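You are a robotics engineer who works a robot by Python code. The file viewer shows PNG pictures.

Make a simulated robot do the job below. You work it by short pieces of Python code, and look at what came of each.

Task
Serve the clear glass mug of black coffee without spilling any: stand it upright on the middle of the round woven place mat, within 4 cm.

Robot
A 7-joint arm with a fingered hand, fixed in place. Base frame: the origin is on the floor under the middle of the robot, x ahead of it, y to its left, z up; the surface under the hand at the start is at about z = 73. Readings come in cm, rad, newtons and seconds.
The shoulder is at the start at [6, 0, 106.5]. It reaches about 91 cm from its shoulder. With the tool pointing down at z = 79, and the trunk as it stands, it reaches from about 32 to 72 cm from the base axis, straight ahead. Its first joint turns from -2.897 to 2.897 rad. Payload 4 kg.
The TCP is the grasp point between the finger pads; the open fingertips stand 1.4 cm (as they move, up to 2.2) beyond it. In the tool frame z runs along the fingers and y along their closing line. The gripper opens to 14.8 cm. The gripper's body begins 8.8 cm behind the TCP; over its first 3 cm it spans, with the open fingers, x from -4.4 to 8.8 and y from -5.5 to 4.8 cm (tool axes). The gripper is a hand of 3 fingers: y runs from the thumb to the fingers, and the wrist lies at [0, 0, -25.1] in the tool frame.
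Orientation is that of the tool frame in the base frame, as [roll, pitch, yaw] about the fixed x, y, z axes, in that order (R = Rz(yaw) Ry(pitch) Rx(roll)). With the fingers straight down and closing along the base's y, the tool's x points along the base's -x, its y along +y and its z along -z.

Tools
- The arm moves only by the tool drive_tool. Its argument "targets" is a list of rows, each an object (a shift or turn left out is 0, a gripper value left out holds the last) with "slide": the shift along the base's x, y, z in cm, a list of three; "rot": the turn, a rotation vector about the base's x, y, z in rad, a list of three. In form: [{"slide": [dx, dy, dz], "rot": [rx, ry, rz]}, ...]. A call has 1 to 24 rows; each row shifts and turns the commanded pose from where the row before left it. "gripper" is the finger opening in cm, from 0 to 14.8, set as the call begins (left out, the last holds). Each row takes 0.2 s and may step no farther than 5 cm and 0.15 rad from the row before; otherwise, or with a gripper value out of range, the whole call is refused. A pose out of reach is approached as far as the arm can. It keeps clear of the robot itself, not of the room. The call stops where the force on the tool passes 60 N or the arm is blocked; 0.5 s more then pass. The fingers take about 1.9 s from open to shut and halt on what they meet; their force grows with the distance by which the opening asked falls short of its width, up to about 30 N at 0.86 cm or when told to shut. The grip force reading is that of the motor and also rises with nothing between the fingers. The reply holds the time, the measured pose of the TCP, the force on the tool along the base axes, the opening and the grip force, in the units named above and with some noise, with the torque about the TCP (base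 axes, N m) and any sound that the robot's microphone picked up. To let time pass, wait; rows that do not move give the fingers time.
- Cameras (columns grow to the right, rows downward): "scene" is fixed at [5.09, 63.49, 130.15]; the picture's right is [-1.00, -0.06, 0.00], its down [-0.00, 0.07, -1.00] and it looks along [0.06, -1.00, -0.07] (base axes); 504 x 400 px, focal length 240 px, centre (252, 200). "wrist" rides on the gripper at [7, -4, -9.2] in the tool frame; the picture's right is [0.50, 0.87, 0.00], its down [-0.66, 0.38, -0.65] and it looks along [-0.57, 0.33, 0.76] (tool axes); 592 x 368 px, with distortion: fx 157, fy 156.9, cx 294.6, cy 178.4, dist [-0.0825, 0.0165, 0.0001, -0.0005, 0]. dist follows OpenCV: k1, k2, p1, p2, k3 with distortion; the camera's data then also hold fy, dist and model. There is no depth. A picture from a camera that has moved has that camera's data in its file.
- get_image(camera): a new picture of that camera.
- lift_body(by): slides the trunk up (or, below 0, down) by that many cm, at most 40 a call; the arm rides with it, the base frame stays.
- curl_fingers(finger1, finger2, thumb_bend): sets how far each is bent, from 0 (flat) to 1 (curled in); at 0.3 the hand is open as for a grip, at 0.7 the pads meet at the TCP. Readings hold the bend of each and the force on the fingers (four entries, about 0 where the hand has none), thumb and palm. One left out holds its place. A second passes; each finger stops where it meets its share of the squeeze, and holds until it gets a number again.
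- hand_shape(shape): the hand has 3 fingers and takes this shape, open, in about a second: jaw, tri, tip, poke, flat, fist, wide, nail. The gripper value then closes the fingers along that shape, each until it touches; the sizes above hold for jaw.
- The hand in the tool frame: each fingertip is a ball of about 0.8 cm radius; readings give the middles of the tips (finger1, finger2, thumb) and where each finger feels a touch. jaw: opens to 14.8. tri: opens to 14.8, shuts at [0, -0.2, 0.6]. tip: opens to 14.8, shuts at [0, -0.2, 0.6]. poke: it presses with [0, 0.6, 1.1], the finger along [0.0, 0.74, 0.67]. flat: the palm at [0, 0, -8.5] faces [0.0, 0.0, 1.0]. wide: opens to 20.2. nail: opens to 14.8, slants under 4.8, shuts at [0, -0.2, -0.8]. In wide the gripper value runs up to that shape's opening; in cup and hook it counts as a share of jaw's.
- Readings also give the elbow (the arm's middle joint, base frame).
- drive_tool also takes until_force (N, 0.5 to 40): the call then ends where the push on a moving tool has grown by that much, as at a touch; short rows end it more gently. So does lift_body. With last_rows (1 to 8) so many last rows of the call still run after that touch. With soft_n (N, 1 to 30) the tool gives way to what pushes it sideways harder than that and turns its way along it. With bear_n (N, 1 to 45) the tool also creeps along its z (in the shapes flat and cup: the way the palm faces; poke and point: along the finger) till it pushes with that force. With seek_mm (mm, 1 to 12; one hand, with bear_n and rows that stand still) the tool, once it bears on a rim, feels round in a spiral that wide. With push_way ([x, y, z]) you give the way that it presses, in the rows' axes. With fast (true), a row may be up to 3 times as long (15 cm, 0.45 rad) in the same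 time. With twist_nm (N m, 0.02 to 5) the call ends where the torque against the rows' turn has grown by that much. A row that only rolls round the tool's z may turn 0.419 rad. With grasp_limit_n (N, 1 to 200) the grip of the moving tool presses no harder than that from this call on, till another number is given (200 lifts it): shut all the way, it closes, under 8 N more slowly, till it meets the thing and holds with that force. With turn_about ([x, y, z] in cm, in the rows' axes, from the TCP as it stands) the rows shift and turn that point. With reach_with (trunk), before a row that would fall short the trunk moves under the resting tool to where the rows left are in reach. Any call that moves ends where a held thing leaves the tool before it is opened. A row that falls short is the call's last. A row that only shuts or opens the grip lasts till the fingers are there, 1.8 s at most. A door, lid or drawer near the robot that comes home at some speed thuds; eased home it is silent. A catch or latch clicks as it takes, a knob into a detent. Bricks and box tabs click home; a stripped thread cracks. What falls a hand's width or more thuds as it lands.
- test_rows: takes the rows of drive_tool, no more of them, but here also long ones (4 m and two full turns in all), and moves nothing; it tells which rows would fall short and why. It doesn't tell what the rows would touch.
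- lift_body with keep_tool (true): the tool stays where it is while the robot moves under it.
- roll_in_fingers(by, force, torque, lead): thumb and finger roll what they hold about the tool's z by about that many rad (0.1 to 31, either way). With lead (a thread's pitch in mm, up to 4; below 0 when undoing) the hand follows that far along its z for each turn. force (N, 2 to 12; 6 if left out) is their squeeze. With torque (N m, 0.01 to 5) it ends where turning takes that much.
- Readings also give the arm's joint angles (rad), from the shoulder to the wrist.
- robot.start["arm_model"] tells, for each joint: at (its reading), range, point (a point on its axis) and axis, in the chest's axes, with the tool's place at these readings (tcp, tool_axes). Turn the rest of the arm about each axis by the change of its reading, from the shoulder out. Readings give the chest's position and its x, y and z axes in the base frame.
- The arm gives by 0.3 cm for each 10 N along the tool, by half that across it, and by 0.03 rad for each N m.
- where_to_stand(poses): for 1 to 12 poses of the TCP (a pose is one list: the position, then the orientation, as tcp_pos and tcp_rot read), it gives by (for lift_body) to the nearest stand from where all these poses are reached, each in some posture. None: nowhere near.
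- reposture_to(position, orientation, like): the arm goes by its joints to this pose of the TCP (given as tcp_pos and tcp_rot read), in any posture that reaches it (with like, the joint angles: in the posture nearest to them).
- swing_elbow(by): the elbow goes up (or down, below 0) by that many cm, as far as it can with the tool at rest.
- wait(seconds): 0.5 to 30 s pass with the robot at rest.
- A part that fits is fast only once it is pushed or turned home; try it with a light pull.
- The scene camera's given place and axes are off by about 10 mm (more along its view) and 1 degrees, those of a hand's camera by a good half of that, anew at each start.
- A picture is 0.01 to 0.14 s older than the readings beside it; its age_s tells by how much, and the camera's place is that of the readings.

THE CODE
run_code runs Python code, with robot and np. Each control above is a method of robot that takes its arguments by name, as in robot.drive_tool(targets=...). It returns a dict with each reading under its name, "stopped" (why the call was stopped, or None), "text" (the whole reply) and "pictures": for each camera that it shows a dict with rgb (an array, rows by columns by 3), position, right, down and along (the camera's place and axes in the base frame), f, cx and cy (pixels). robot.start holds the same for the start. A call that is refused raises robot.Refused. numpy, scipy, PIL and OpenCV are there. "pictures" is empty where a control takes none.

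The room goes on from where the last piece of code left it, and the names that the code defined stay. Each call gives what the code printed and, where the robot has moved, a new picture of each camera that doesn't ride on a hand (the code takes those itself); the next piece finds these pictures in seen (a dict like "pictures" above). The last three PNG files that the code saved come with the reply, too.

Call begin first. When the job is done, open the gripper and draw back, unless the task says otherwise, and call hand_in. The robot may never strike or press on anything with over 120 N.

Request:
begin()

```text
The code runs in /workdir/runs/start0.
t: 0.0
tcp_pos: [25.07, -45.26, 96.93]
tcp_rot: [-3.141, 0.002, -3.139]
force: [0.1, -0.4, -0.9]
ft_torque: [0.0, -0.03, -0.02]
gripper_width: 14.78
grasp_force: 0.1
shape: jaw
bend: [0.3, 0.3, 0.3]
finger forces: [0.0, 0.0, 0.0, 0.1, 0.1, 0.1]
fingertips: [[7.11, 4.12, 0.65], [-7.05, 4.16, 0.58], [-0.06, -8.13, 0.66]]
joint angles: [1.77, 0.649, 0.878, 1.583, -0.532, 1.164, -2.347]
elbow: [4.21, -22.28, 131.82]
trunk travel left (down, up): [-50.0, 9.0]
chest position: [-0.05, 0.0, 106.52]
chest axes: [[1.0, 0.0004, 0.0], [-0.0004, 1.0, 0.0001], [0.0, -0.0001, 1.0]]
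at 0 s; pictures: scene
```

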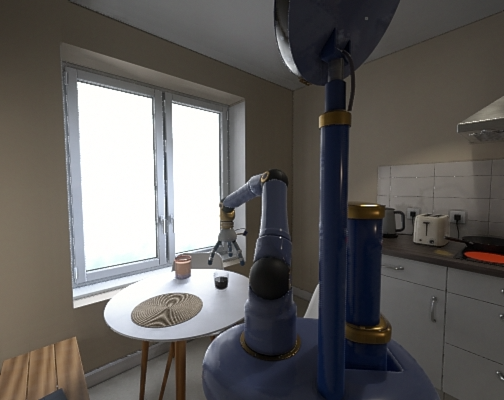

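```python
from PIL import Image
import cv2
print(robot.start.keys())
print(robot.start['arm_model'])
r=robot.get_image(camera='wrist')
print(r.keys())
p=r['pictures']['wrist']
print({k:v for k,v in p.items() if k!='rgb'})
Image.fromarray(p['rgb']).resize((1184,736),Image.LANCZOS).save('w.png')
s=robot.start['pictures']['scene']
print({k:v for k,v in s.items() if k!='rgb'})
Image.fromarray(s['rgb']).crop((90,190,290,360)).resize((1200,1020),Image.LANCZOS).save('s.png')
```

```text
dict_keys(['stopped', 'text', 't', 'tcp_pos', 'tcp_rot', 'force', 'ft_torque', 'gripper_width', 'grasp_force', 'shape', 'bend', 'finger forces', 'fingertips', 'joint angles', 'elbow', 'trunk travel left (down, up)', 'chest position', 'chest axes', 'pictures', 'arm_model'])
{'at': [1.76976, 0.64926, 0.8786, 1.58301, -0.53163, 1.16413, -2.34817], 'range': [[-2.86234, 2.86234], [-1.46608, 2.05949], [-2.56563, 2.56563], [0.03491, 2.56563], [-2.86234, 2.86234], [-2.00713, 2.00713], [-3.00197, 3.00197]], 'point': [[6.0, 0.01, -16.17], [6.0, 0.01, 0.02], [4.8, -5.98, 8.06], [4.37, -22.31, 25.42], [10.75, -31.16, 24.22], [25.16, -45.31, 15.52], [25.16, -45.31, 8.52]], 'axis': [[0.0, -0.0001, -1.0], [0.9803, -0.1976, 0.0], [-0.1195, -0.5926, 0.7966], [0.7469, 0.475, 0.4653], [0.6555, -0.6433, -0.3955], [0.7003, 0.7138, -0.0003], [-0.0002, -0.0002, -1.0]], 'slides': [False, False, False, False, False, False, False], 'tcp': [25.16, -45.32, -9.54], 'tool_axes': [[-1.0, -0.0014, 0.0002], [-0.0014, 1.0, -0.0002], [-0.0002, -0.0002, -1.0]]}
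dict_keys(['stopped', 'text', 'taken', 'pictures'])
{'position': array([ 18.36, -49.25, 106.19]), 'right': array([-5.018e-01,  8.650e-01,  4.000e-04]), 'down': array([0.6547, 0.3795, 0.6537]), 'along': array([ 0.5653,  0.3283, -0.7568]), 'f': 157.0, 'cx': 294.6, 'cy': 178.4, 'fy': 156.9, 'dist': array([-0.0825,  0.0165,  0.0001, -0.0005,  0.    ]), 'model': 'radial', 'age_s': 0.051}
{'position': array([  5.09,  63.49, 130.15]), 'right': array([-0.9981, -0.062 ,  0.    ]), 'down': array([-0.0042,  0.0677, -0.9977]), 'along': array([ 0.0618, -0.9958, -0.0679]), 'f': 239.9, 'cx': 252.0, 'cy': 200.0, 'age_s': 0.051}
at 0 s; pictures: w.png, s.png
```

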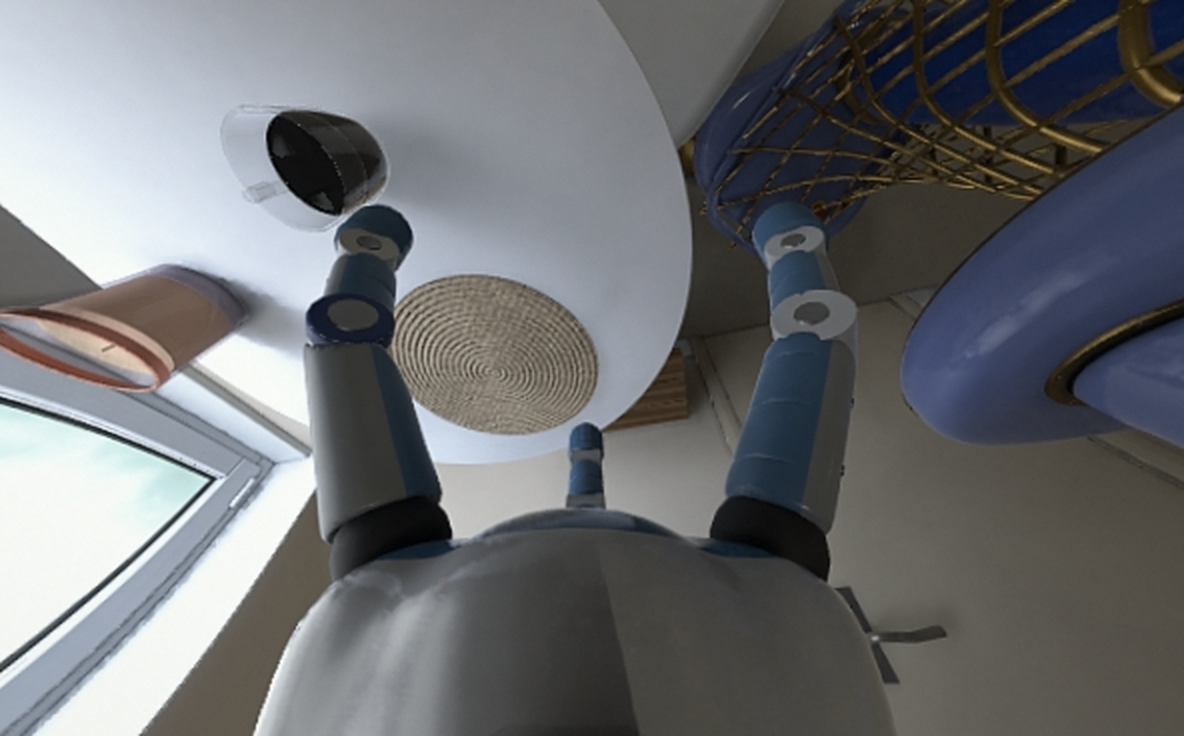

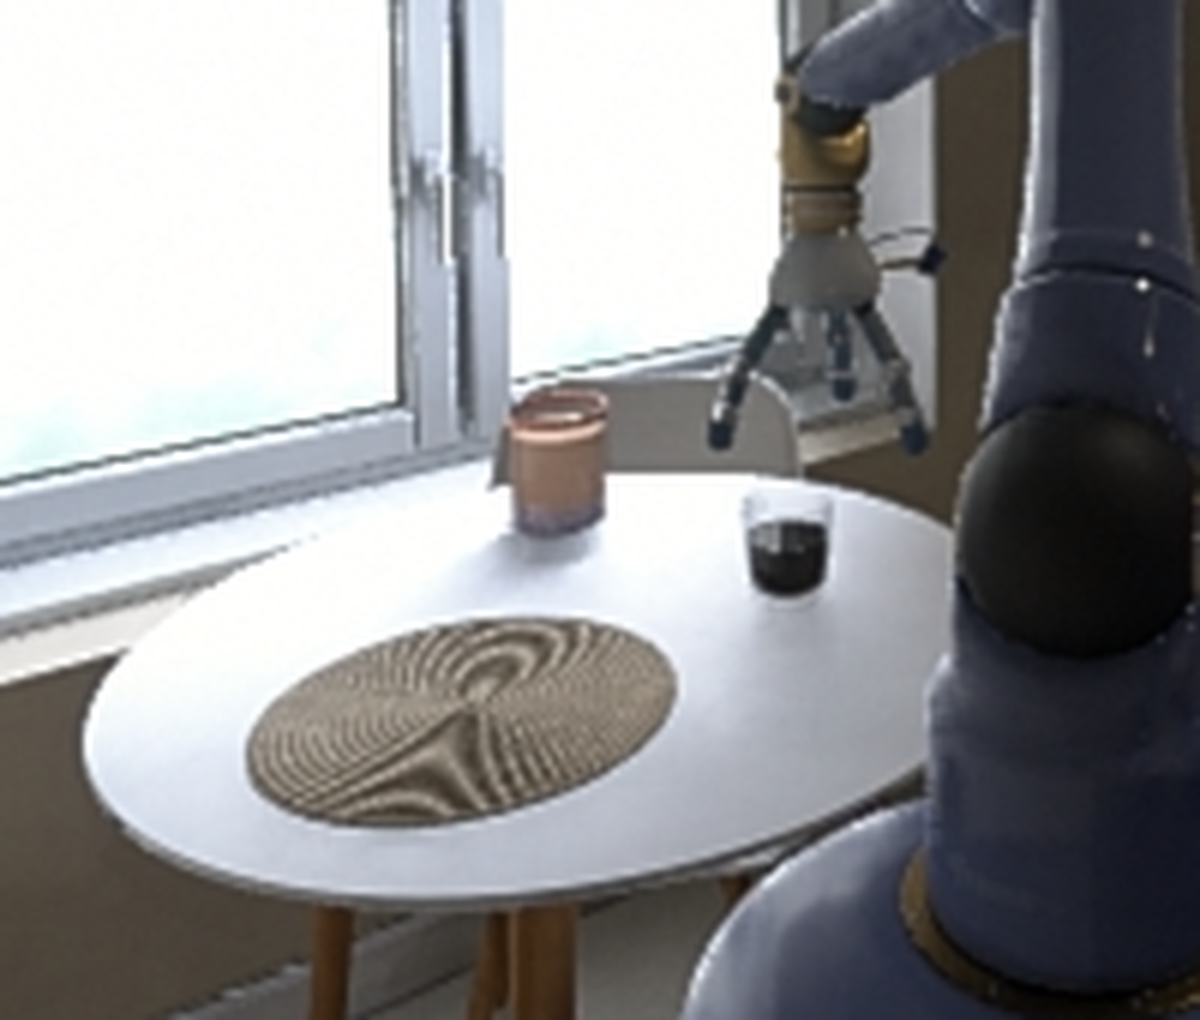

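```python
from scipy.spatial.transform import Rotation as Rot
def ray(p,u,v):
    if 'dist' in p:
        K=np.array([[p['f'],0,p['cx']],[0,p['fy'],p['cy']],[0,0,1]])
        x,y=cv2.undistortPointsIter(np.array([[[u,v]]],float),K,np.array(p['dist']),None,None,(3,100,1e-9))[0,0]
    else:
        x,y=(u-p['cx'])/p['f'],(v-p['cy'])/p['f']
    d=np.array(p['along'])+x*np.array(p['right'])+y*np.array(p['down'])
    return d/np.linalg.norm(d)
def onz(p,u,v,z):
    d=ray(p,u,v);o=np.array(p['position'])
    return o+d*(z-o[2])/d[2]
def proj(p,P):
    P=np.atleast_2d(P)-np.array(p['position'])
    z=P@p['along'];x=P@p['right']/z;y=P@p['down']/z
    if 'dist' in p:
        k1,k2,p1,p2,k3=p['dist'];r2=x*x+y*y;g=1+k1*r2+k2*r2**2+k3*r2**3
        x,y=x*g+2*p1*x*y+p2*(r2+2*x*x),y*g+p1*(r2+2*y*y)+2*p2*x*y
    return np.stack([x*p['f']+p['cx'],y*p.get('fy',p['f'])+p['cy']],1)
def tri(obs):
    A=np.zeros((3,3));b=np.zeros(3)
    for p,u,v in obs:
        d=ray(p,u,v);M=np.eye(3)-np.outer(d,d);A+=M;b+=M@p['position']
    return np.linalg.solve(A,b)
def crop(p,box,k,name):
    im=Image.fromarray(p['rgb']).crop(box);im.resize((im.width*k,im.height*k),Image.BICUBIC).save(name)
w0=p;s0=s
print('mat',onz(w0,246,186,73.3),onz(s0,90+472/6,190+708/6,73.3),tri([(w0,246,186),(s0,90+472/6,190+708/6)]))
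print('mug base',onz(w0,180,85,73),onz(s0,90+787/6,190+590/6,73))
print('coffee top',tri([(w0,152,81),(s0,90+787/6,190+535/6)]))
print('rim',tri([(w0,140,84),(s0,90+787/6,190+500/6)]))
print('candle',onz(w0,100,150,73),onz(s0,90+560/6,190+520/6,73))
crop(w0,(90,30,230,140),8,'w.png')
crop(s0,(200,260,245,300),20,'s.png')
```

```text
mat [ 52.55438423 -45.75636005  73.3       ] [ 49.79753986 -40.27943376  73.3       ] [ 52.85191251 -45.53009117  71.34497964]
mug base [ 33.62326072 -65.91206712  73.        ] [ 29.844696   -62.93944202  73.        ]
coffee top [ 32.02538698 -68.12357778  76.67022921]
rim [ 31.67322351 -67.42675513  80.29859272]
candle [ 60.26537279 -84.11182072  73.        ] [ 56.24068443 -77.84253066  73.        ]
at 0 s; pictures: w.png, s.png
```

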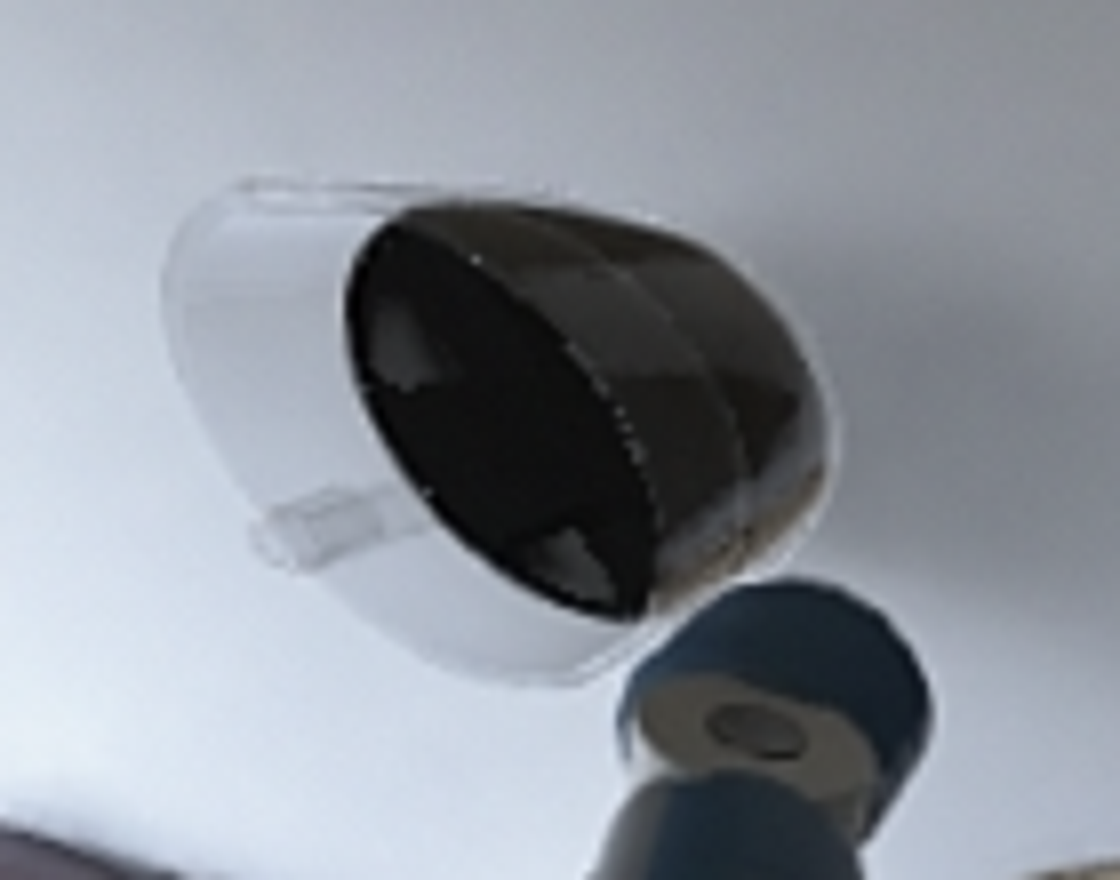

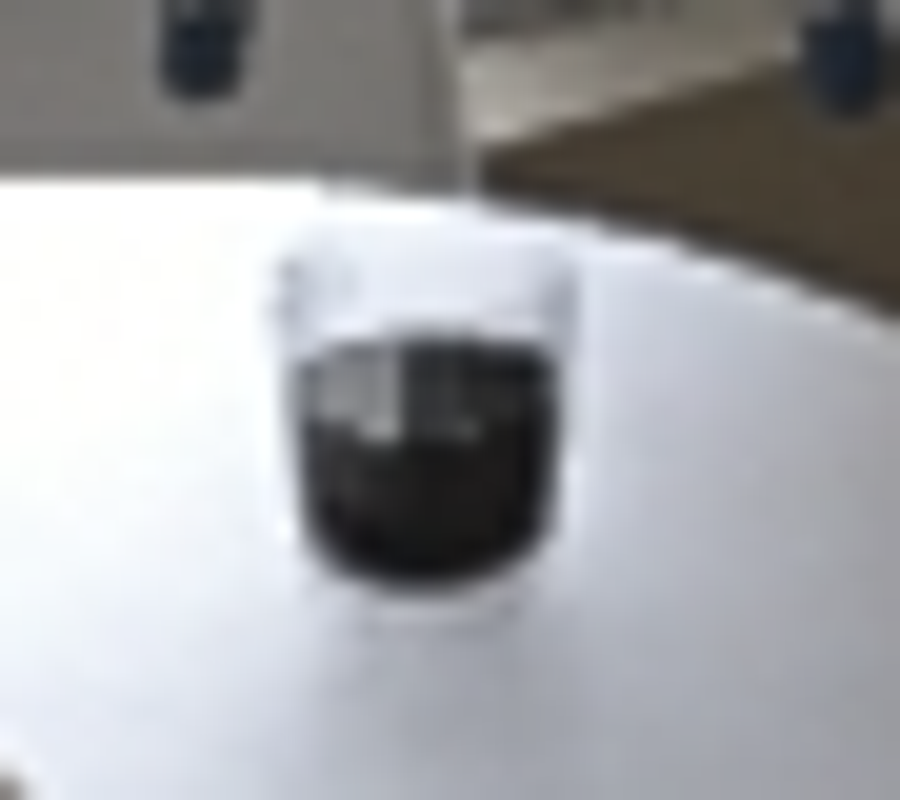

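```python
def Rof(r): return Rot.from_euler('xyz',r['tcp_rot'])
for d in ([7,-21,0],[7,-21,-17],[27,0,-17],[7,-15,0]):
    t=robot.test_rows(targets=[{'slide':d}])
    print(d,t['text'])
print(robot.where_to_stand(poses=[[32,-66,79,np.pi,0,np.pi],[52.5,-45.5,79,np.pi,0,np.pi]])['text'])
```

```text
[7, -21, 0] would fall short: row 1 (row 1: the arm is stretched; short by 6.8 cm and 0.0 rad; no clear posture reaches the last pose from here; it does with the tool turned by [-0.524, 0.0, 0.0] rad about the base axes; with reach_with the robot looks for a place from which the rows are in reach)
fingertips at the last pose, as now bent (base frame): [[25.0, -62.2, 96.3], [39.2, -62.2, 96.3], [32.2, -74.5, 96.3]]
[7, -21, -17] would fall short: row 1 (row 1: the arm is stretched; short by 5.9 cm and 0.0 rad; no clear posture reaches the last pose from here; it does with the tool turned by [-0.524, 0.0, 0.0] rad about the base axes; with reach_with the robot looks for a place from which the rows are in reach)
fingertips at the last pose, as now bent (base frame): [[25.0, -62.2, 79.3], [39.2, -62.2, 79.3], [32.2, -74.5, 79.3]]
[27, 0, -17] every row is in reach
fingertips at the last pose, as now bent (base frame): [[45.0, -41.2, 79.3], [59.2, -41.2, 79.3], [52.2, -53.5, 79.3]]
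[7, -15, 0] would fall short: row 1 (row 1: the arm is stretched; short by 1.2 cm and 0.0 rad; the last pose is in reach with the trunk moved by 5.0 cm; with reach_with the robot looks for a place from which the rows are in reach)
fingertips at the last pose, as now bent (base frame): [[25.0, -56.2, 96.3], [39.2, -56.2, 96.3], [32.2, -68.5, 96.3]]
by: None
at 0 s; pictures: scene
```

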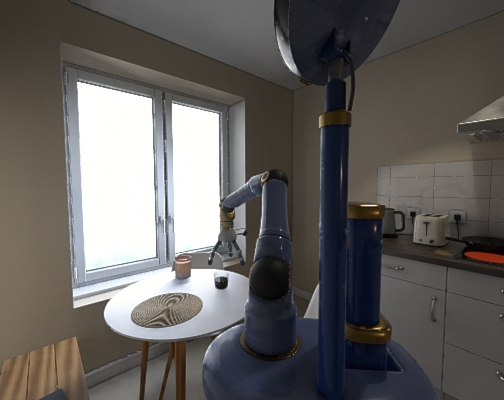

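```python
state={'r':robot.start}
cmd={'p':np.array([25.16,-45.32,96.95]),'R':Rot.from_euler('xyz',[np.pi,0,np.pi])}
def show(r):
    print({k:r.get(k) for k in ['t','stopped','tcp_pos','tcp_rot','force','ft_torque','gripper_width','grasp_force']})
def now():
    r=robot.wait(seconds=0.5);state['r']=r;return r
def rows_to(p0,R0,p1,R1,step=3.0,rstep=0.1,n=None,smooth=True):
    dp=np.array(p1,float)-p0;rv=(R1*R0.inv()).as_rotvec()
    if n is None:
        n=int(np.ceil(max(np.linalg.norm(dp)/step,np.linalg.norm(rv)/rstep,1)*(1.6 if smooth else 1)))
    s=np.linspace(0,1,n+1)
    if smooth: s=(1-np.cos(np.pi*s))/2
    return [{'slide':(dp*d).tolist(),'rot':(rv*d).tolist()} for d in np.diff(s)]
def goto(p1,R1=None,step=3.0,rstep=0.1,n=None,smooth=True,**kw):
    r=state['r'];p0=np.array(r['tcp_pos']);R0=Rof(r)
    if R1 is None:R1=R0
    rows=rows_to(p0,R0,p1,R1,step,rstep,n,smooth)
    for i in range(0,len(rows),24):
        r=robot.drive_tool(targets=rows[i:i+24],**kw);state['r']=r
        if r['stopped']: print('STOP',r['text']);break
    show(r);return r
def wpic():
    return robot.get_image(camera='wrist')['pictures']['wrist']
Rdown=Rot.from_euler('xyz',[np.pi,0,np.pi])
def Rz(a): return Rot.from_rotvec([0,0,a])
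r=goto([28,-55,97],Rz(-1.2)*Rdown)
print(r['text'])
w1=wpic();crop(w1,(0,0,592,368),2,'w.png')
```

```text
{'t': 4.3, 'stopped': None, 'tcp_pos': [28.0, -55.07, 96.99], 'tcp_rot': [3.14, -0.004, 1.942], 'force': [0.7, -0.5, 0.1], 'ft_torque': [-0.03, 0.02, 0.01], 'gripper_width': 14.78, 'grasp_force': 0.0}
t: 4.3
tcp_pos: [28.0, -55.07, 96.99]
tcp_rot: [3.14, -0.004, 1.942]
force: [0.7, -0.5, 0.1]
ft_torque: [-0.03, 0.02, 0.01]
gripper_width: 14.78
grasp_force: 0.0
shape: jaw
bend: [0.3, 0.3, 0.3]
finger forces: [0.0, 0.0, 0.1, 0.1, 0.0, 0.0]
fingertips: [[7.11, 4.12, 0.65], [-7.05, 4.16, 0.58], [-0.06, -8.13, 0.66]]
joint angles: [1.438, 0.873, 0.527, 1.002, -0.403, 1.361, -1.36]
elbow: [11.43, -27.46, 125.71]
joints allow a turn about the tool's z of: [4.712, -1.745]
trunk travel left (down, up): [-50.0, 9.0]
chest position: [-0.05, 0.01, 106.52]
chest axes: [[1.0, 0.0, 0.0], [0.0, 1.0, 0.0], [0.0, 0.0, 1.0]]
at 4 s; pictures: scene, w.png
```

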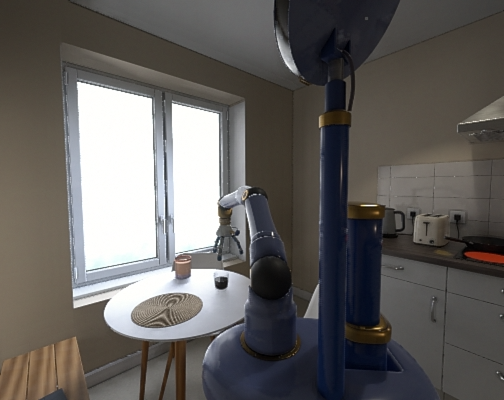

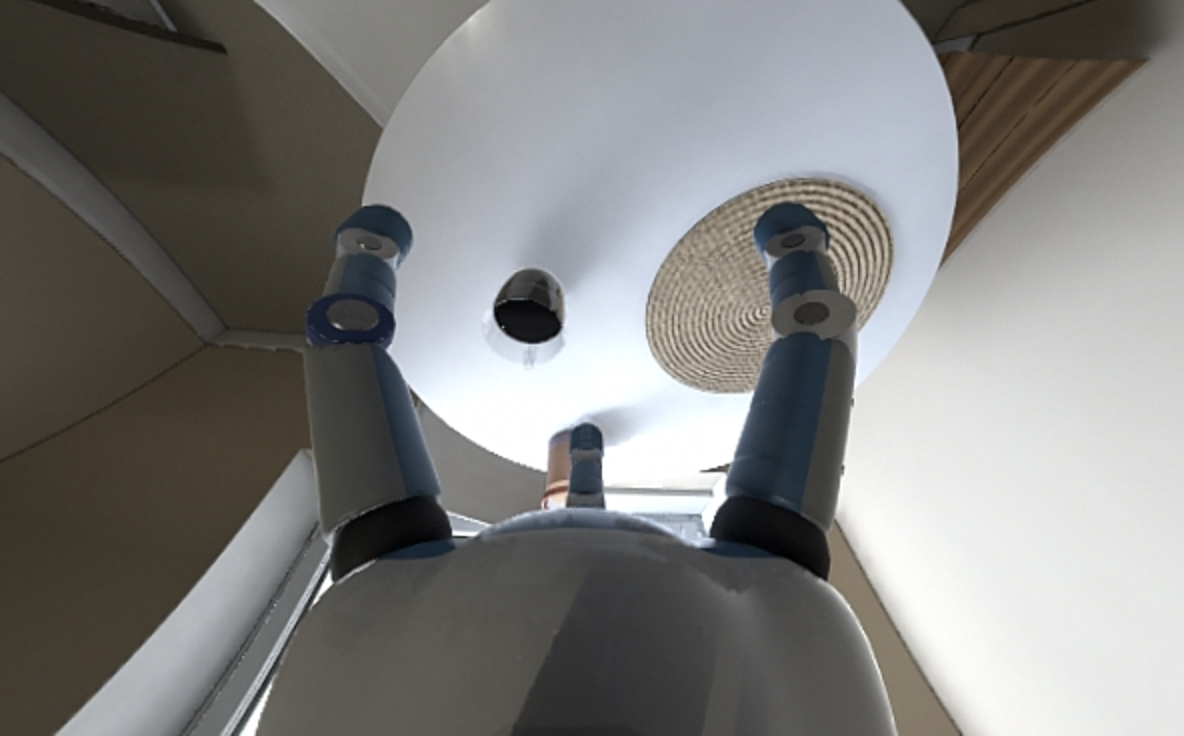

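```python
crop(w1,(230,120,300,195),12,'w.png')
crop(w1,(310,80,460,210),7,'s.png')
print('coffee',tri([(w0,90+503/8,30+420/8),(w1,264,160.5)]))
print('mat',tri([(w0,246,186),(w1,381,157)]))
```

```text
coffee [ 31.65366092 -65.63821623  80.73153202]
mat [ 51.99061649 -45.93569604  73.79840849]
at 4 s; pictures: w.png, s.png
```

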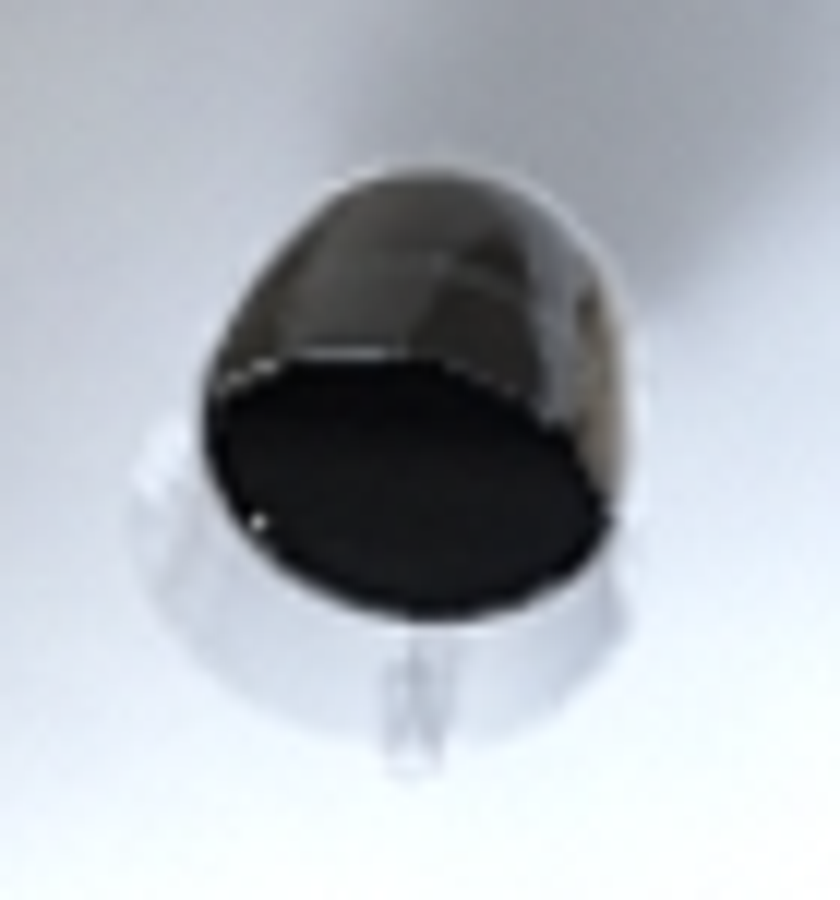

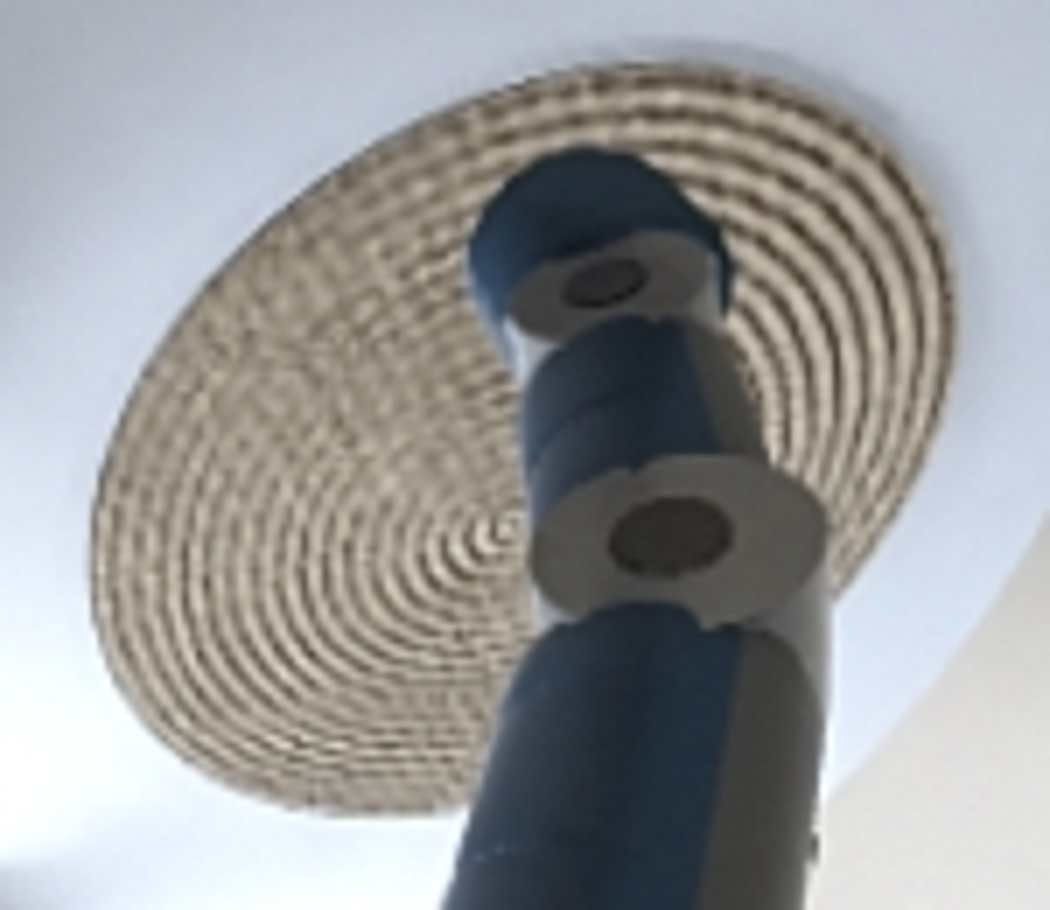

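```python
def Rgrasp(az_thumb,az_out,tilt):
    # thumb azimuth, lean toward az_out
    R=Rz(np.radians(az_thumb+90))*Rdown
    a=np.radians(az_out);o=np.array([np.cos(a),np.sin(a),0])
    ax=np.cross([0,0,-1],o)
    return Rot.from_rotvec(ax*np.radians(tilt))*R
Rg=Rgrasp(123,-65,18)
print(Rg.as_matrix().round(2))
r=state['r']
rv=(Rg*Rof(r).inv()).as_rotvec();print(rv)
tgt=np.array([31,-63.5,95])
print(robot.test_rows(targets=[{'slide':(tgt-r['tcp_pos']).tolist(),'rot':rv.tolist()},{'slide':[0.7,-2.1,-15]}])['text'])
```

```text
[[ 0.84  0.52  0.13]
 [ 0.54 -0.79 -0.28]
 [-0.04  0.31 -0.95]]
[-0.15180976 -0.30282903 -1.35477164]
every row is in reach
fingertips at the last pose, as now bent (base frame): [[40.0, -65.2, 80.4], [28.0, -72.8, 81.0], [27.6, -59.2, 76.9]]
at 4 s; pictures: scene
```

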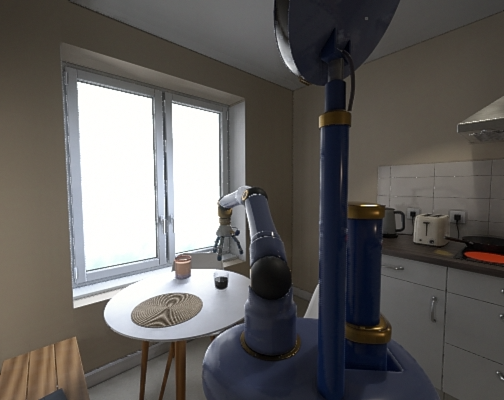

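```python
r=goto([30.5,-62.5,95],Rg)
print(r['text'])
w2=wpic();crop(w2,(0,0,592,368),2,'w.png')
```

```text
{'t': 9.2, 'stopped': None, 'tcp_pos': [30.61, -62.34, 95.04], 'tcp_rot': [2.833, 0.044, 0.569], 'force': [-0.3, 0.6, 0.5], 'ft_torque': [0.01, 0.0, 0.03], 'gripper_width': 14.78, 'grasp_force': 0.0}
t: 9.2
tcp_pos: [30.61, -62.34, 95.04]
tcp_rot: [2.833, 0.044, 0.569]
force: [-0.3, 0.6, 0.5]
ft_torque: [0.01, 0.0, 0.03]
gripper_width: 14.78
grasp_force: 0.0
shape: jaw
bend: [0.3, 0.3, 0.3]
finger forces: [0.0, 0.0, 0.0, 0.1, 0.0, 0.0]
fingertips: [[7.11, 4.12, 0.65], [-7.05, 4.16, 0.58], [-0.06, -8.13, 0.66]]
joint angles: [1.335, 0.86, 0.265, 1.059, -0.229, 0.934, -0.089]
elbow: [13.35, -26.87, 125.75]
joints allow a turn about the tool's z of: [3.491, -3.142]
trunk travel left (down, up): [-50.0, 9.0]
chest position: [-0.04, 0.0, 106.48]
chest axes: [[1.0, 0.0, -0.0001], [0.0, 1.0, 0.0001], [0.0001, -0.0001, 1.0]]
at 9 s; pictures: scene, w.png
```

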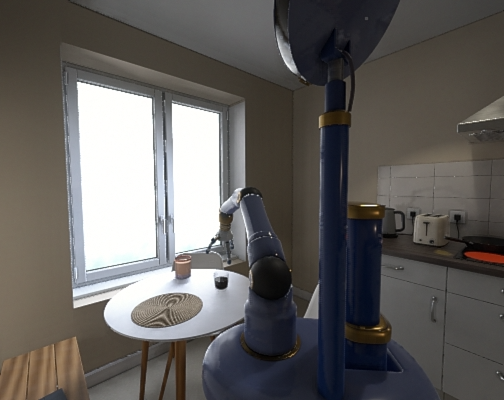

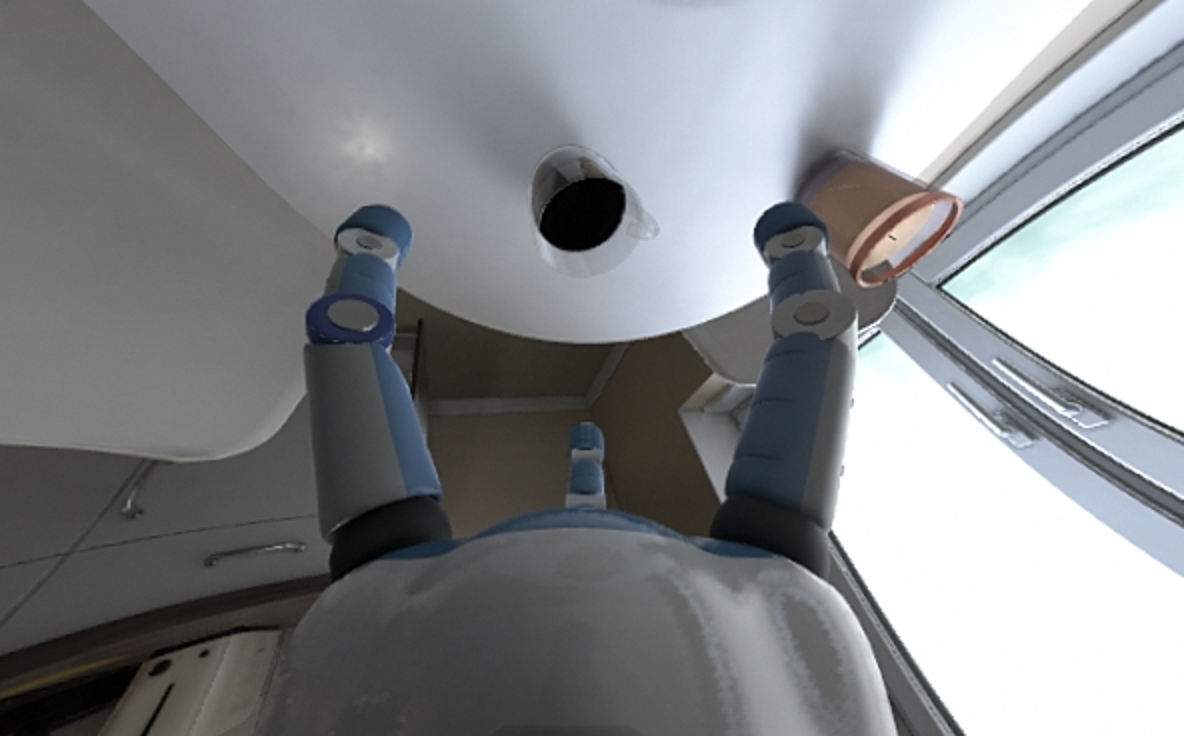

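```python
crop(w2,(255,62,340,150),12,'w.png')
r=robot.drive_tool(targets=[{}],gripper=8.3);state['r']=r;print(r['fingertips'],r['bend'],r['gripper_width'])
wf=wpic();crop(wf,(120,50,470,330),3,'f.png')
sf=robot.get_image(camera='scene')['pictures']['scene'];crop(sf,(195,205,255,300),10,'s.png')
r=robot.drive_tool(targets=[{}],gripper=14.8);state['r']=r;print(r['fingertips'])
```

```text
[[4.15, 2.37, 0.6], [-4.15, 2.38, 0.53], [-0.06, -4.89, 0.61]] [0.48, 0.48, 0.48] 8.09
[[7.1, 4.02, 0.54], [-7.05, 4.07, 0.5], [0.09, -8.25, 0.48]]
at 13 s; pictures: scene, w.png, f.png, s.png
```

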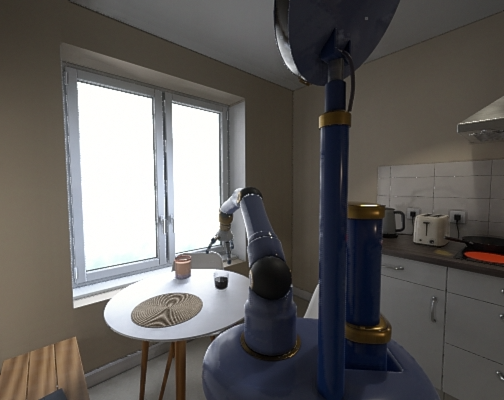

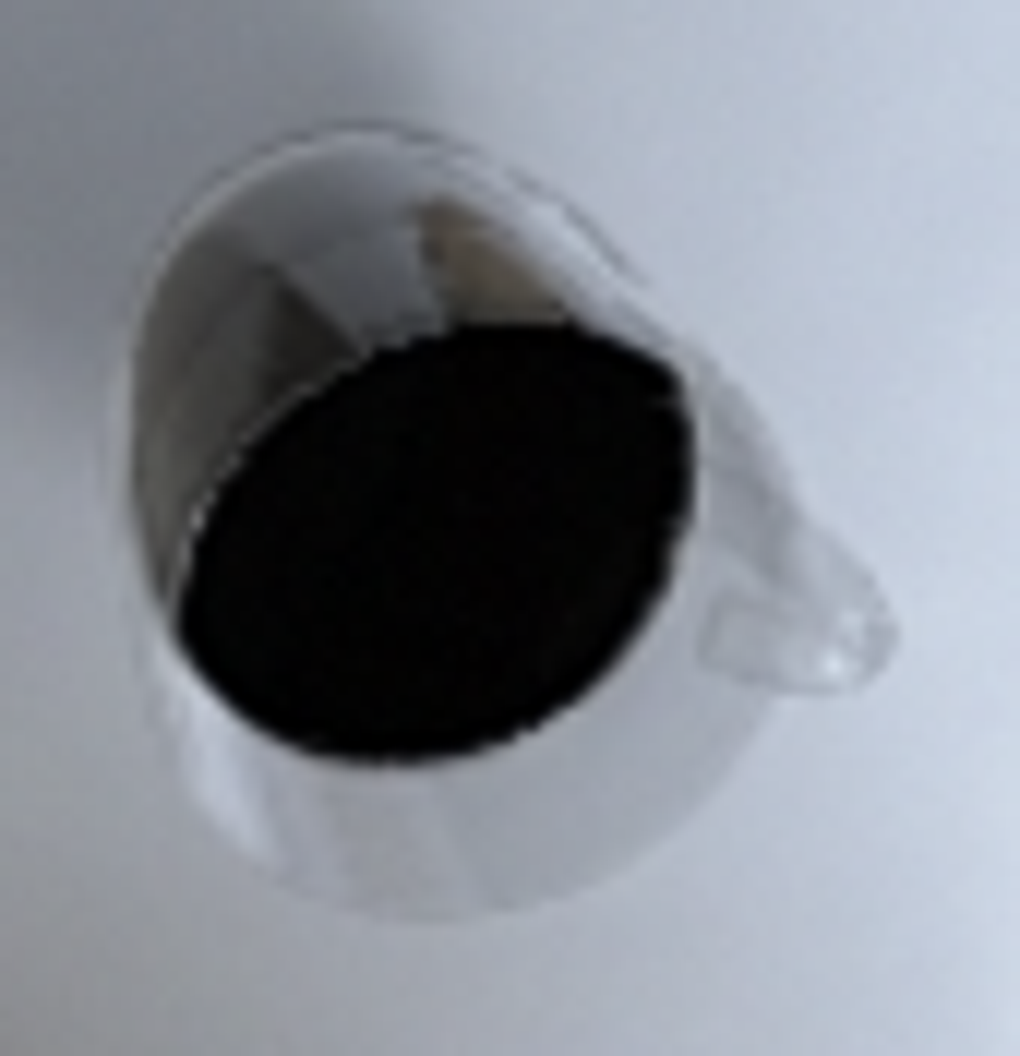

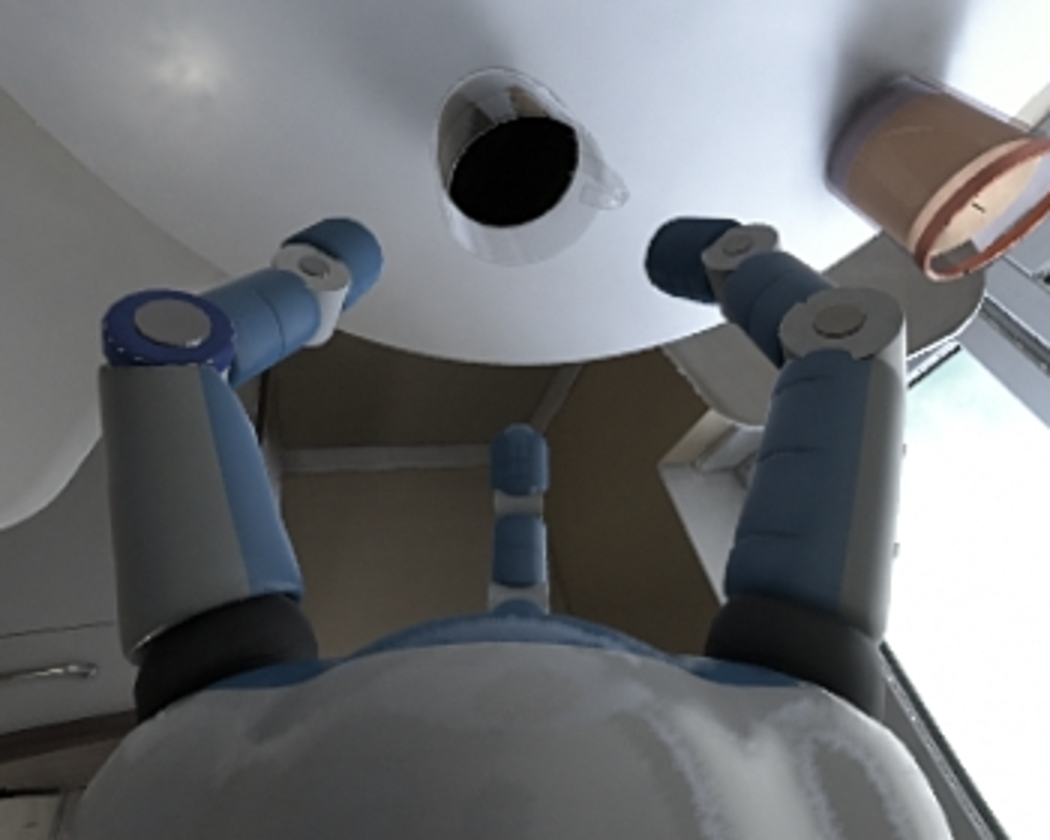

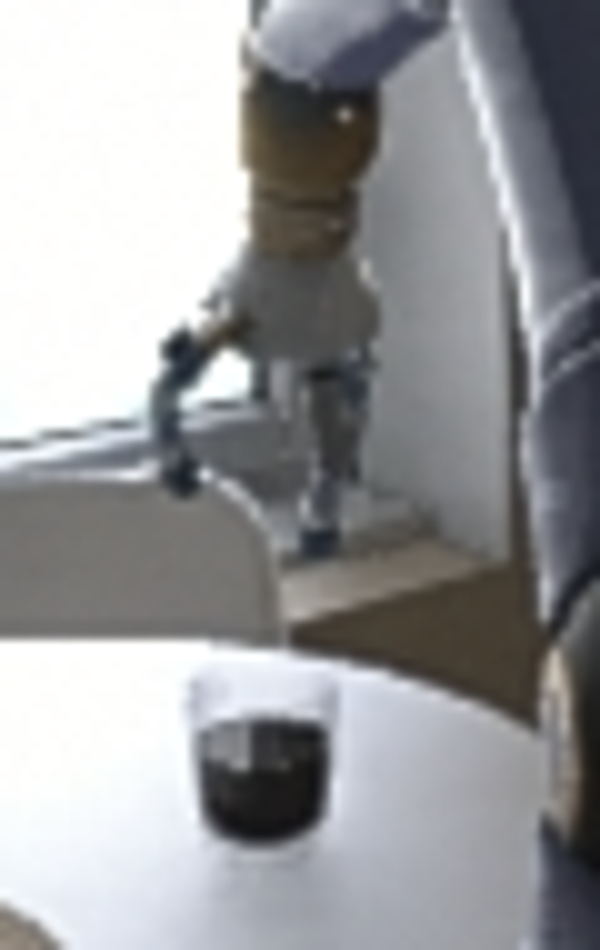

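```python
from scipy.optimize import least_squares
def cp(o,k,pts): return [(o[0]+x/k-0.5,o[1]+y/k-0.5) for x,y in pts]
rim=[(w0,cp((90,30),8,[(163,290),(175,230),(240,183),(185,380),(245,495),(330,590),(420,660),(520,685),(590,670),(475,260),(575,350),(620,415),(645,480),(658,540)])),
(w1,cp((230,120),12,[(128,540),(160,630),(250,710),(350,745),(500,738),(580,690),(630,620),(230,385),(270,365),(350,353),(470,370),(560,430)])),
(w2,cp((255,62),12,[(190,780),(270,875),(430,922),(600,880),(720,780),(195,520),(240,440),(340,365),(450,328),(570,325),(680,375)]))]
cof=[(w0,cp((90,30),8,[(345,300),(360,250),(400,215),(360,390),(430,495),(520,580),(620,620),(600,260),(680,330),(730,410),(748,490)])),
(w1,cp((230,120),12,[(203,420),(230,510),(320,595),(430,620),(540,595),(610,520),(440,262),(540,300)])),
(w2,cp((255,62),12,[(180,640),(280,742),(390,768),(530,735),(640,625),(692,470)]))]
def fitc(obs,x0):
    def f(x): return [np.linalg.norm(onz(p,u,v,x[2])[:2]-x[:2])-x[3] for p,pts in obs for u,v in pts]
    s=least_squares(f,x0);print(s.x.round(2),np.std(s.fun).round(2));return s.x
xr=fitc(rim,[32,-66,83,4.3]);xc=fitc(cof,[32,-66,79,3.8])
for o in rim:
    s=least_squares(lambda x:[np.linalg.norm(onz(o[0],u,v,xr[2])[:2]-x[:2])-x[2] for u,v in o[1]],[32,-66,4]);print(s.x)
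h=tri([(w0,*cp((90,30),8,[(265,545)])[0]),(w1,*cp((230,120),12,[(412,770)])[0]),(w2,*cp((255,62),12,[(870,660)])[0])]);print('handle',h,np.degrees(np.arctan2(*(h[:2]-xr[:2])[::-1])))
def draw(p,box,k,circs,name=None):
    im=np.array(Image.fromarray(p['rgb']).crop(box).resize(((box[2]-box[0])*k,(box[3]-box[1])*k),Image.BICUBIC))
    t=np.linspace(0,2*np.pi,60)
    for (x,y,z,rr),col in circs:
        for u,v in proj(p,np.stack([x+rr*np.cos(t),y+rr*np.sin(t),z+0*t],1)):
            cv2.circle(im,(int((u+.5-box[0])*k),int((v+.5-box[1])*k)),2,col,-1)
    if name: Image.fromarray(im).save(name)
    return im
C=[(xr,(255,0,0)),(xc,(0,255,0)),((xr[0],xr[1],73.3,2.9),(0,0,255))]
draw(w2,(255,62,340,150),10,C,'w.png');draw(w0,(90,30,230,140),7,C,'s.png');draw(w1,(230,120,300,195),10,C,'f.png');
```

```text
[ 32.42 -66.43  81.57   4.07] 0.21
[ 32.47 -66.5   78.06   3.75] 0.2
[ 32.62588593 -66.5662742    4.05146344]
[ 32.08829672 -66.48506642   4.07697132]
[ 32.53875049 -66.24324363   4.0166449 ]
handle [ 37.35958854 -71.52381322  78.87366829] -45.90243031669788
at 13 s; pictures: w.png, s.png, f.png
```

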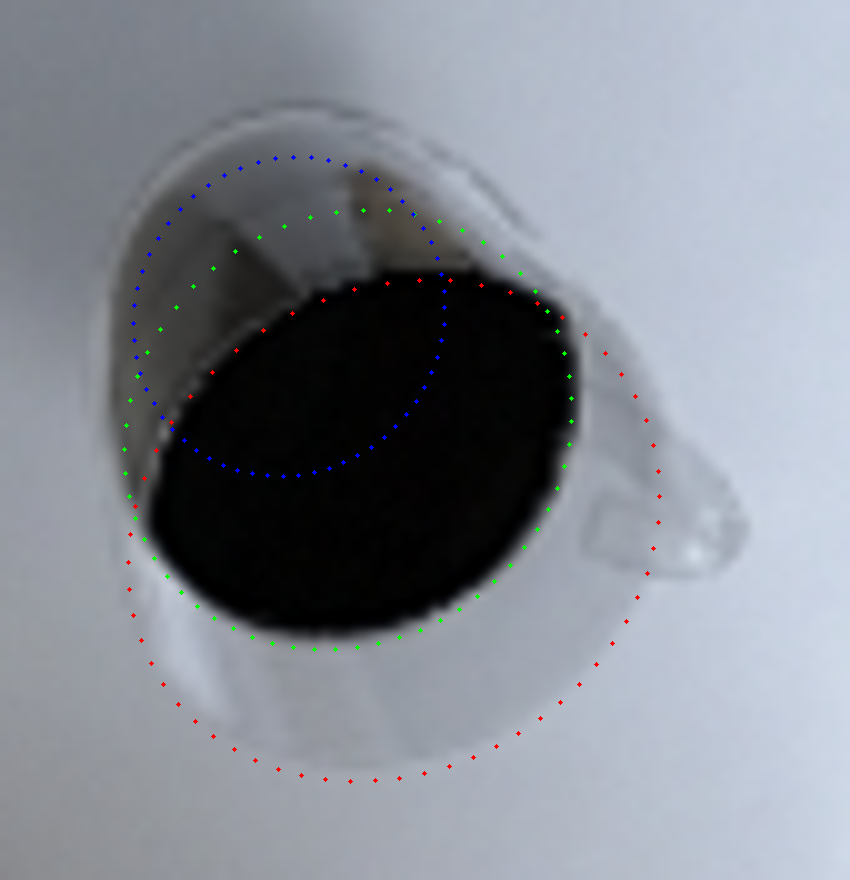

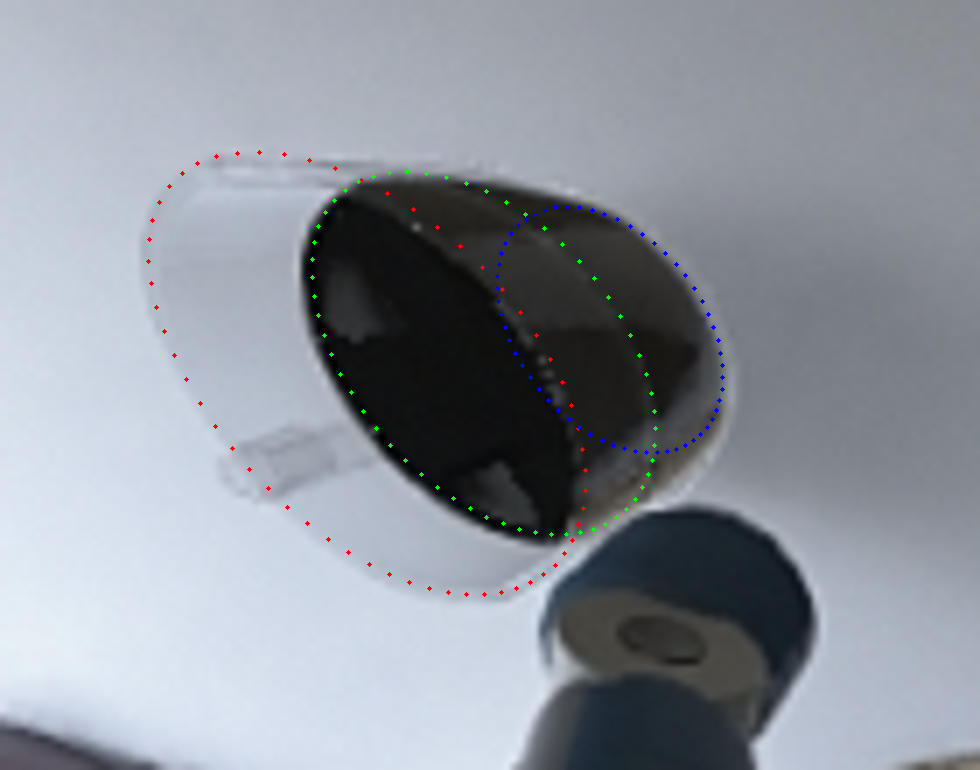

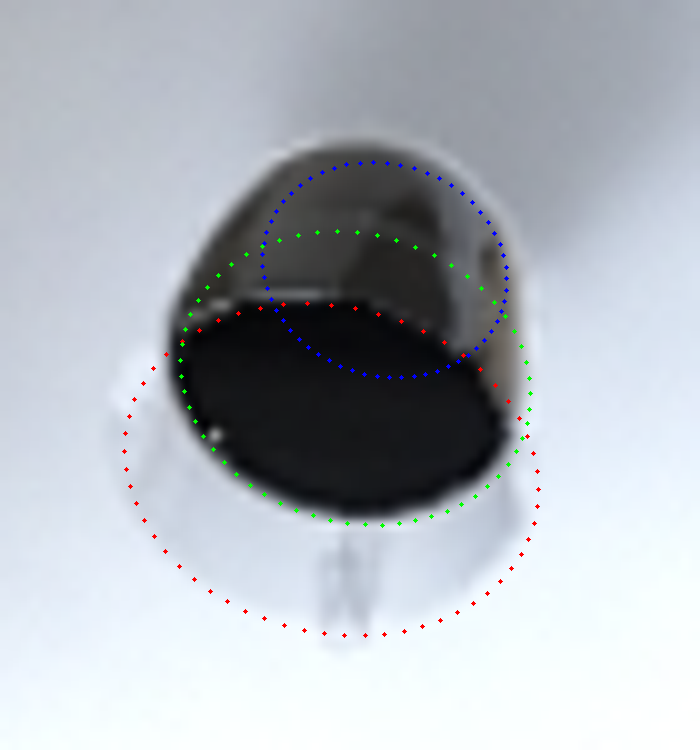

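```python
def test(seq):
    r=state['r'];p0=np.array(r['tcp_pos']);R0=Rof(r);rows=[]
    for p1,R1 in seq:
        rows.append({'slide':(np.array(p1)-p0).tolist(),'rot':(R1*R0.inv()).as_rotvec().tolist()});p0=np.array(p1);R0=R1
    return robot.test_rows(targets=rows)['text']
mug=np.array([32.4,-66.4]);mat=np.array([52.4,-45.8])
for tilt in (14,15,16,17,18):
    Rg=Rgrasp(118,-66,tilt);zt=Rg.as_matrix()[:,2]
    G=np.array([*mug,78.1])-0.6*zt
    M=np.array([*mat,78.6])-0.6*zt
    print(tilt,test([(G+[0,0,10],Rg),(G,Rg),(G+[0,0,5],Rg),(M+[0,0,5],Rg),(M,Rg),(M+[0,0,14],Rg)]))
```

```text
14 every row is in reach
fingertips at the last pose, as now bent (base frame): [[60.5, -46.1, 93.4], [48.0, -52.7, 93.7], [48.6, -38.9, 90.7]]
15 every row is in reach
fingertips at the last pose, as now bent (base frame): [[60.5, -46.1, 93.5], [47.9, -52.7, 93.8], [48.6, -38.9, 90.5]]
16 every row is in reach
fingertips at the last pose, as now bent (base frame): [[60.5, -46.1, 93.5], [47.9, -52.7, 93.9], [48.7, -38.9, 90.4]]
17 every row is in reach
fingertips at the last pose, as now bent (base frame): [[60.5, -46.1, 93.6], [47.9, -52.7, 94.0], [48.7, -39.0, 90.2]]
18 every row is in reach
fingertips at the last pose, as now bent (base frame): [[60.5, -46.1, 93.6], [47.9, -52.6, 94.0], [48.7, -39.0, 90.1]]
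at 13 s; pictures: scene
```

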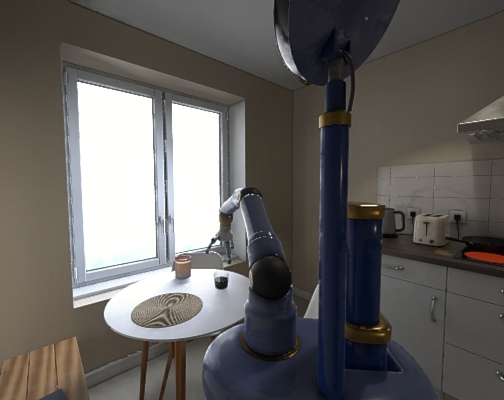

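```python
Rg=Rgrasp(118,-66,16);zt=Rg.as_matrix()[:,2]
G=np.array([*mug,78.1])-0.6*zt
r=goto(G+[0,0,8.5],Rg,step=1.5)
r=now();print(r['text'])
w3=wpic();crop(w3,(0,0,592,368),2,'w.png')
draw(w3,(235,70,375,210),7,C,'f.png');
```

```text
{'t': 14.9, 'stopped': None, 'tcp_pos': [32.32, -66.35, 87.02], 'tcp_rot': [2.864, 0.018, 0.485], 'force': [0.3, 1.5, -0.5], 'ft_torque': [0.0, 0.0, 0.0], 'gripper_width': 14.58, 'grasp_force': 0.0}
t: 15.4
tcp_pos: [32.32, -66.35, 86.99]
tcp_rot: [2.864, 0.018, 0.485]
force: [-0.3, 0.4, 0.0]
mean force: [-0.14, -0.12, 0.0]
ft_torque: [-0.02, -0.02, 0.0]
gripper_width: 14.58
grasp_force: 0.1
shape: jaw
bend: [0.3, 0.3, 0.31]
finger forces: [0.1, 0.0, 0.0, 0.0, 0.0, 0.0]
fingertips: [[7.1, 4.02, 0.54], [-7.05, 4.07, 0.5], [0.09, -8.25, 0.48]]
joint angles: [1.271, 1.171, 0.222, 0.682, -0.218, 1.025, -0.042]
elbow: [16.36, -30.58, 116.24]
trunk travel left (down, up): [-50.0, 9.0]
chest position: [-0.05, 0.0, 106.48]
chest axes: [[1.0, 0.0, 0.0], [0.0, 1.0, 0.0001], [0.0, -0.0001, 1.0]]
at 15 s; pictures: scene, w.png, f.png
```

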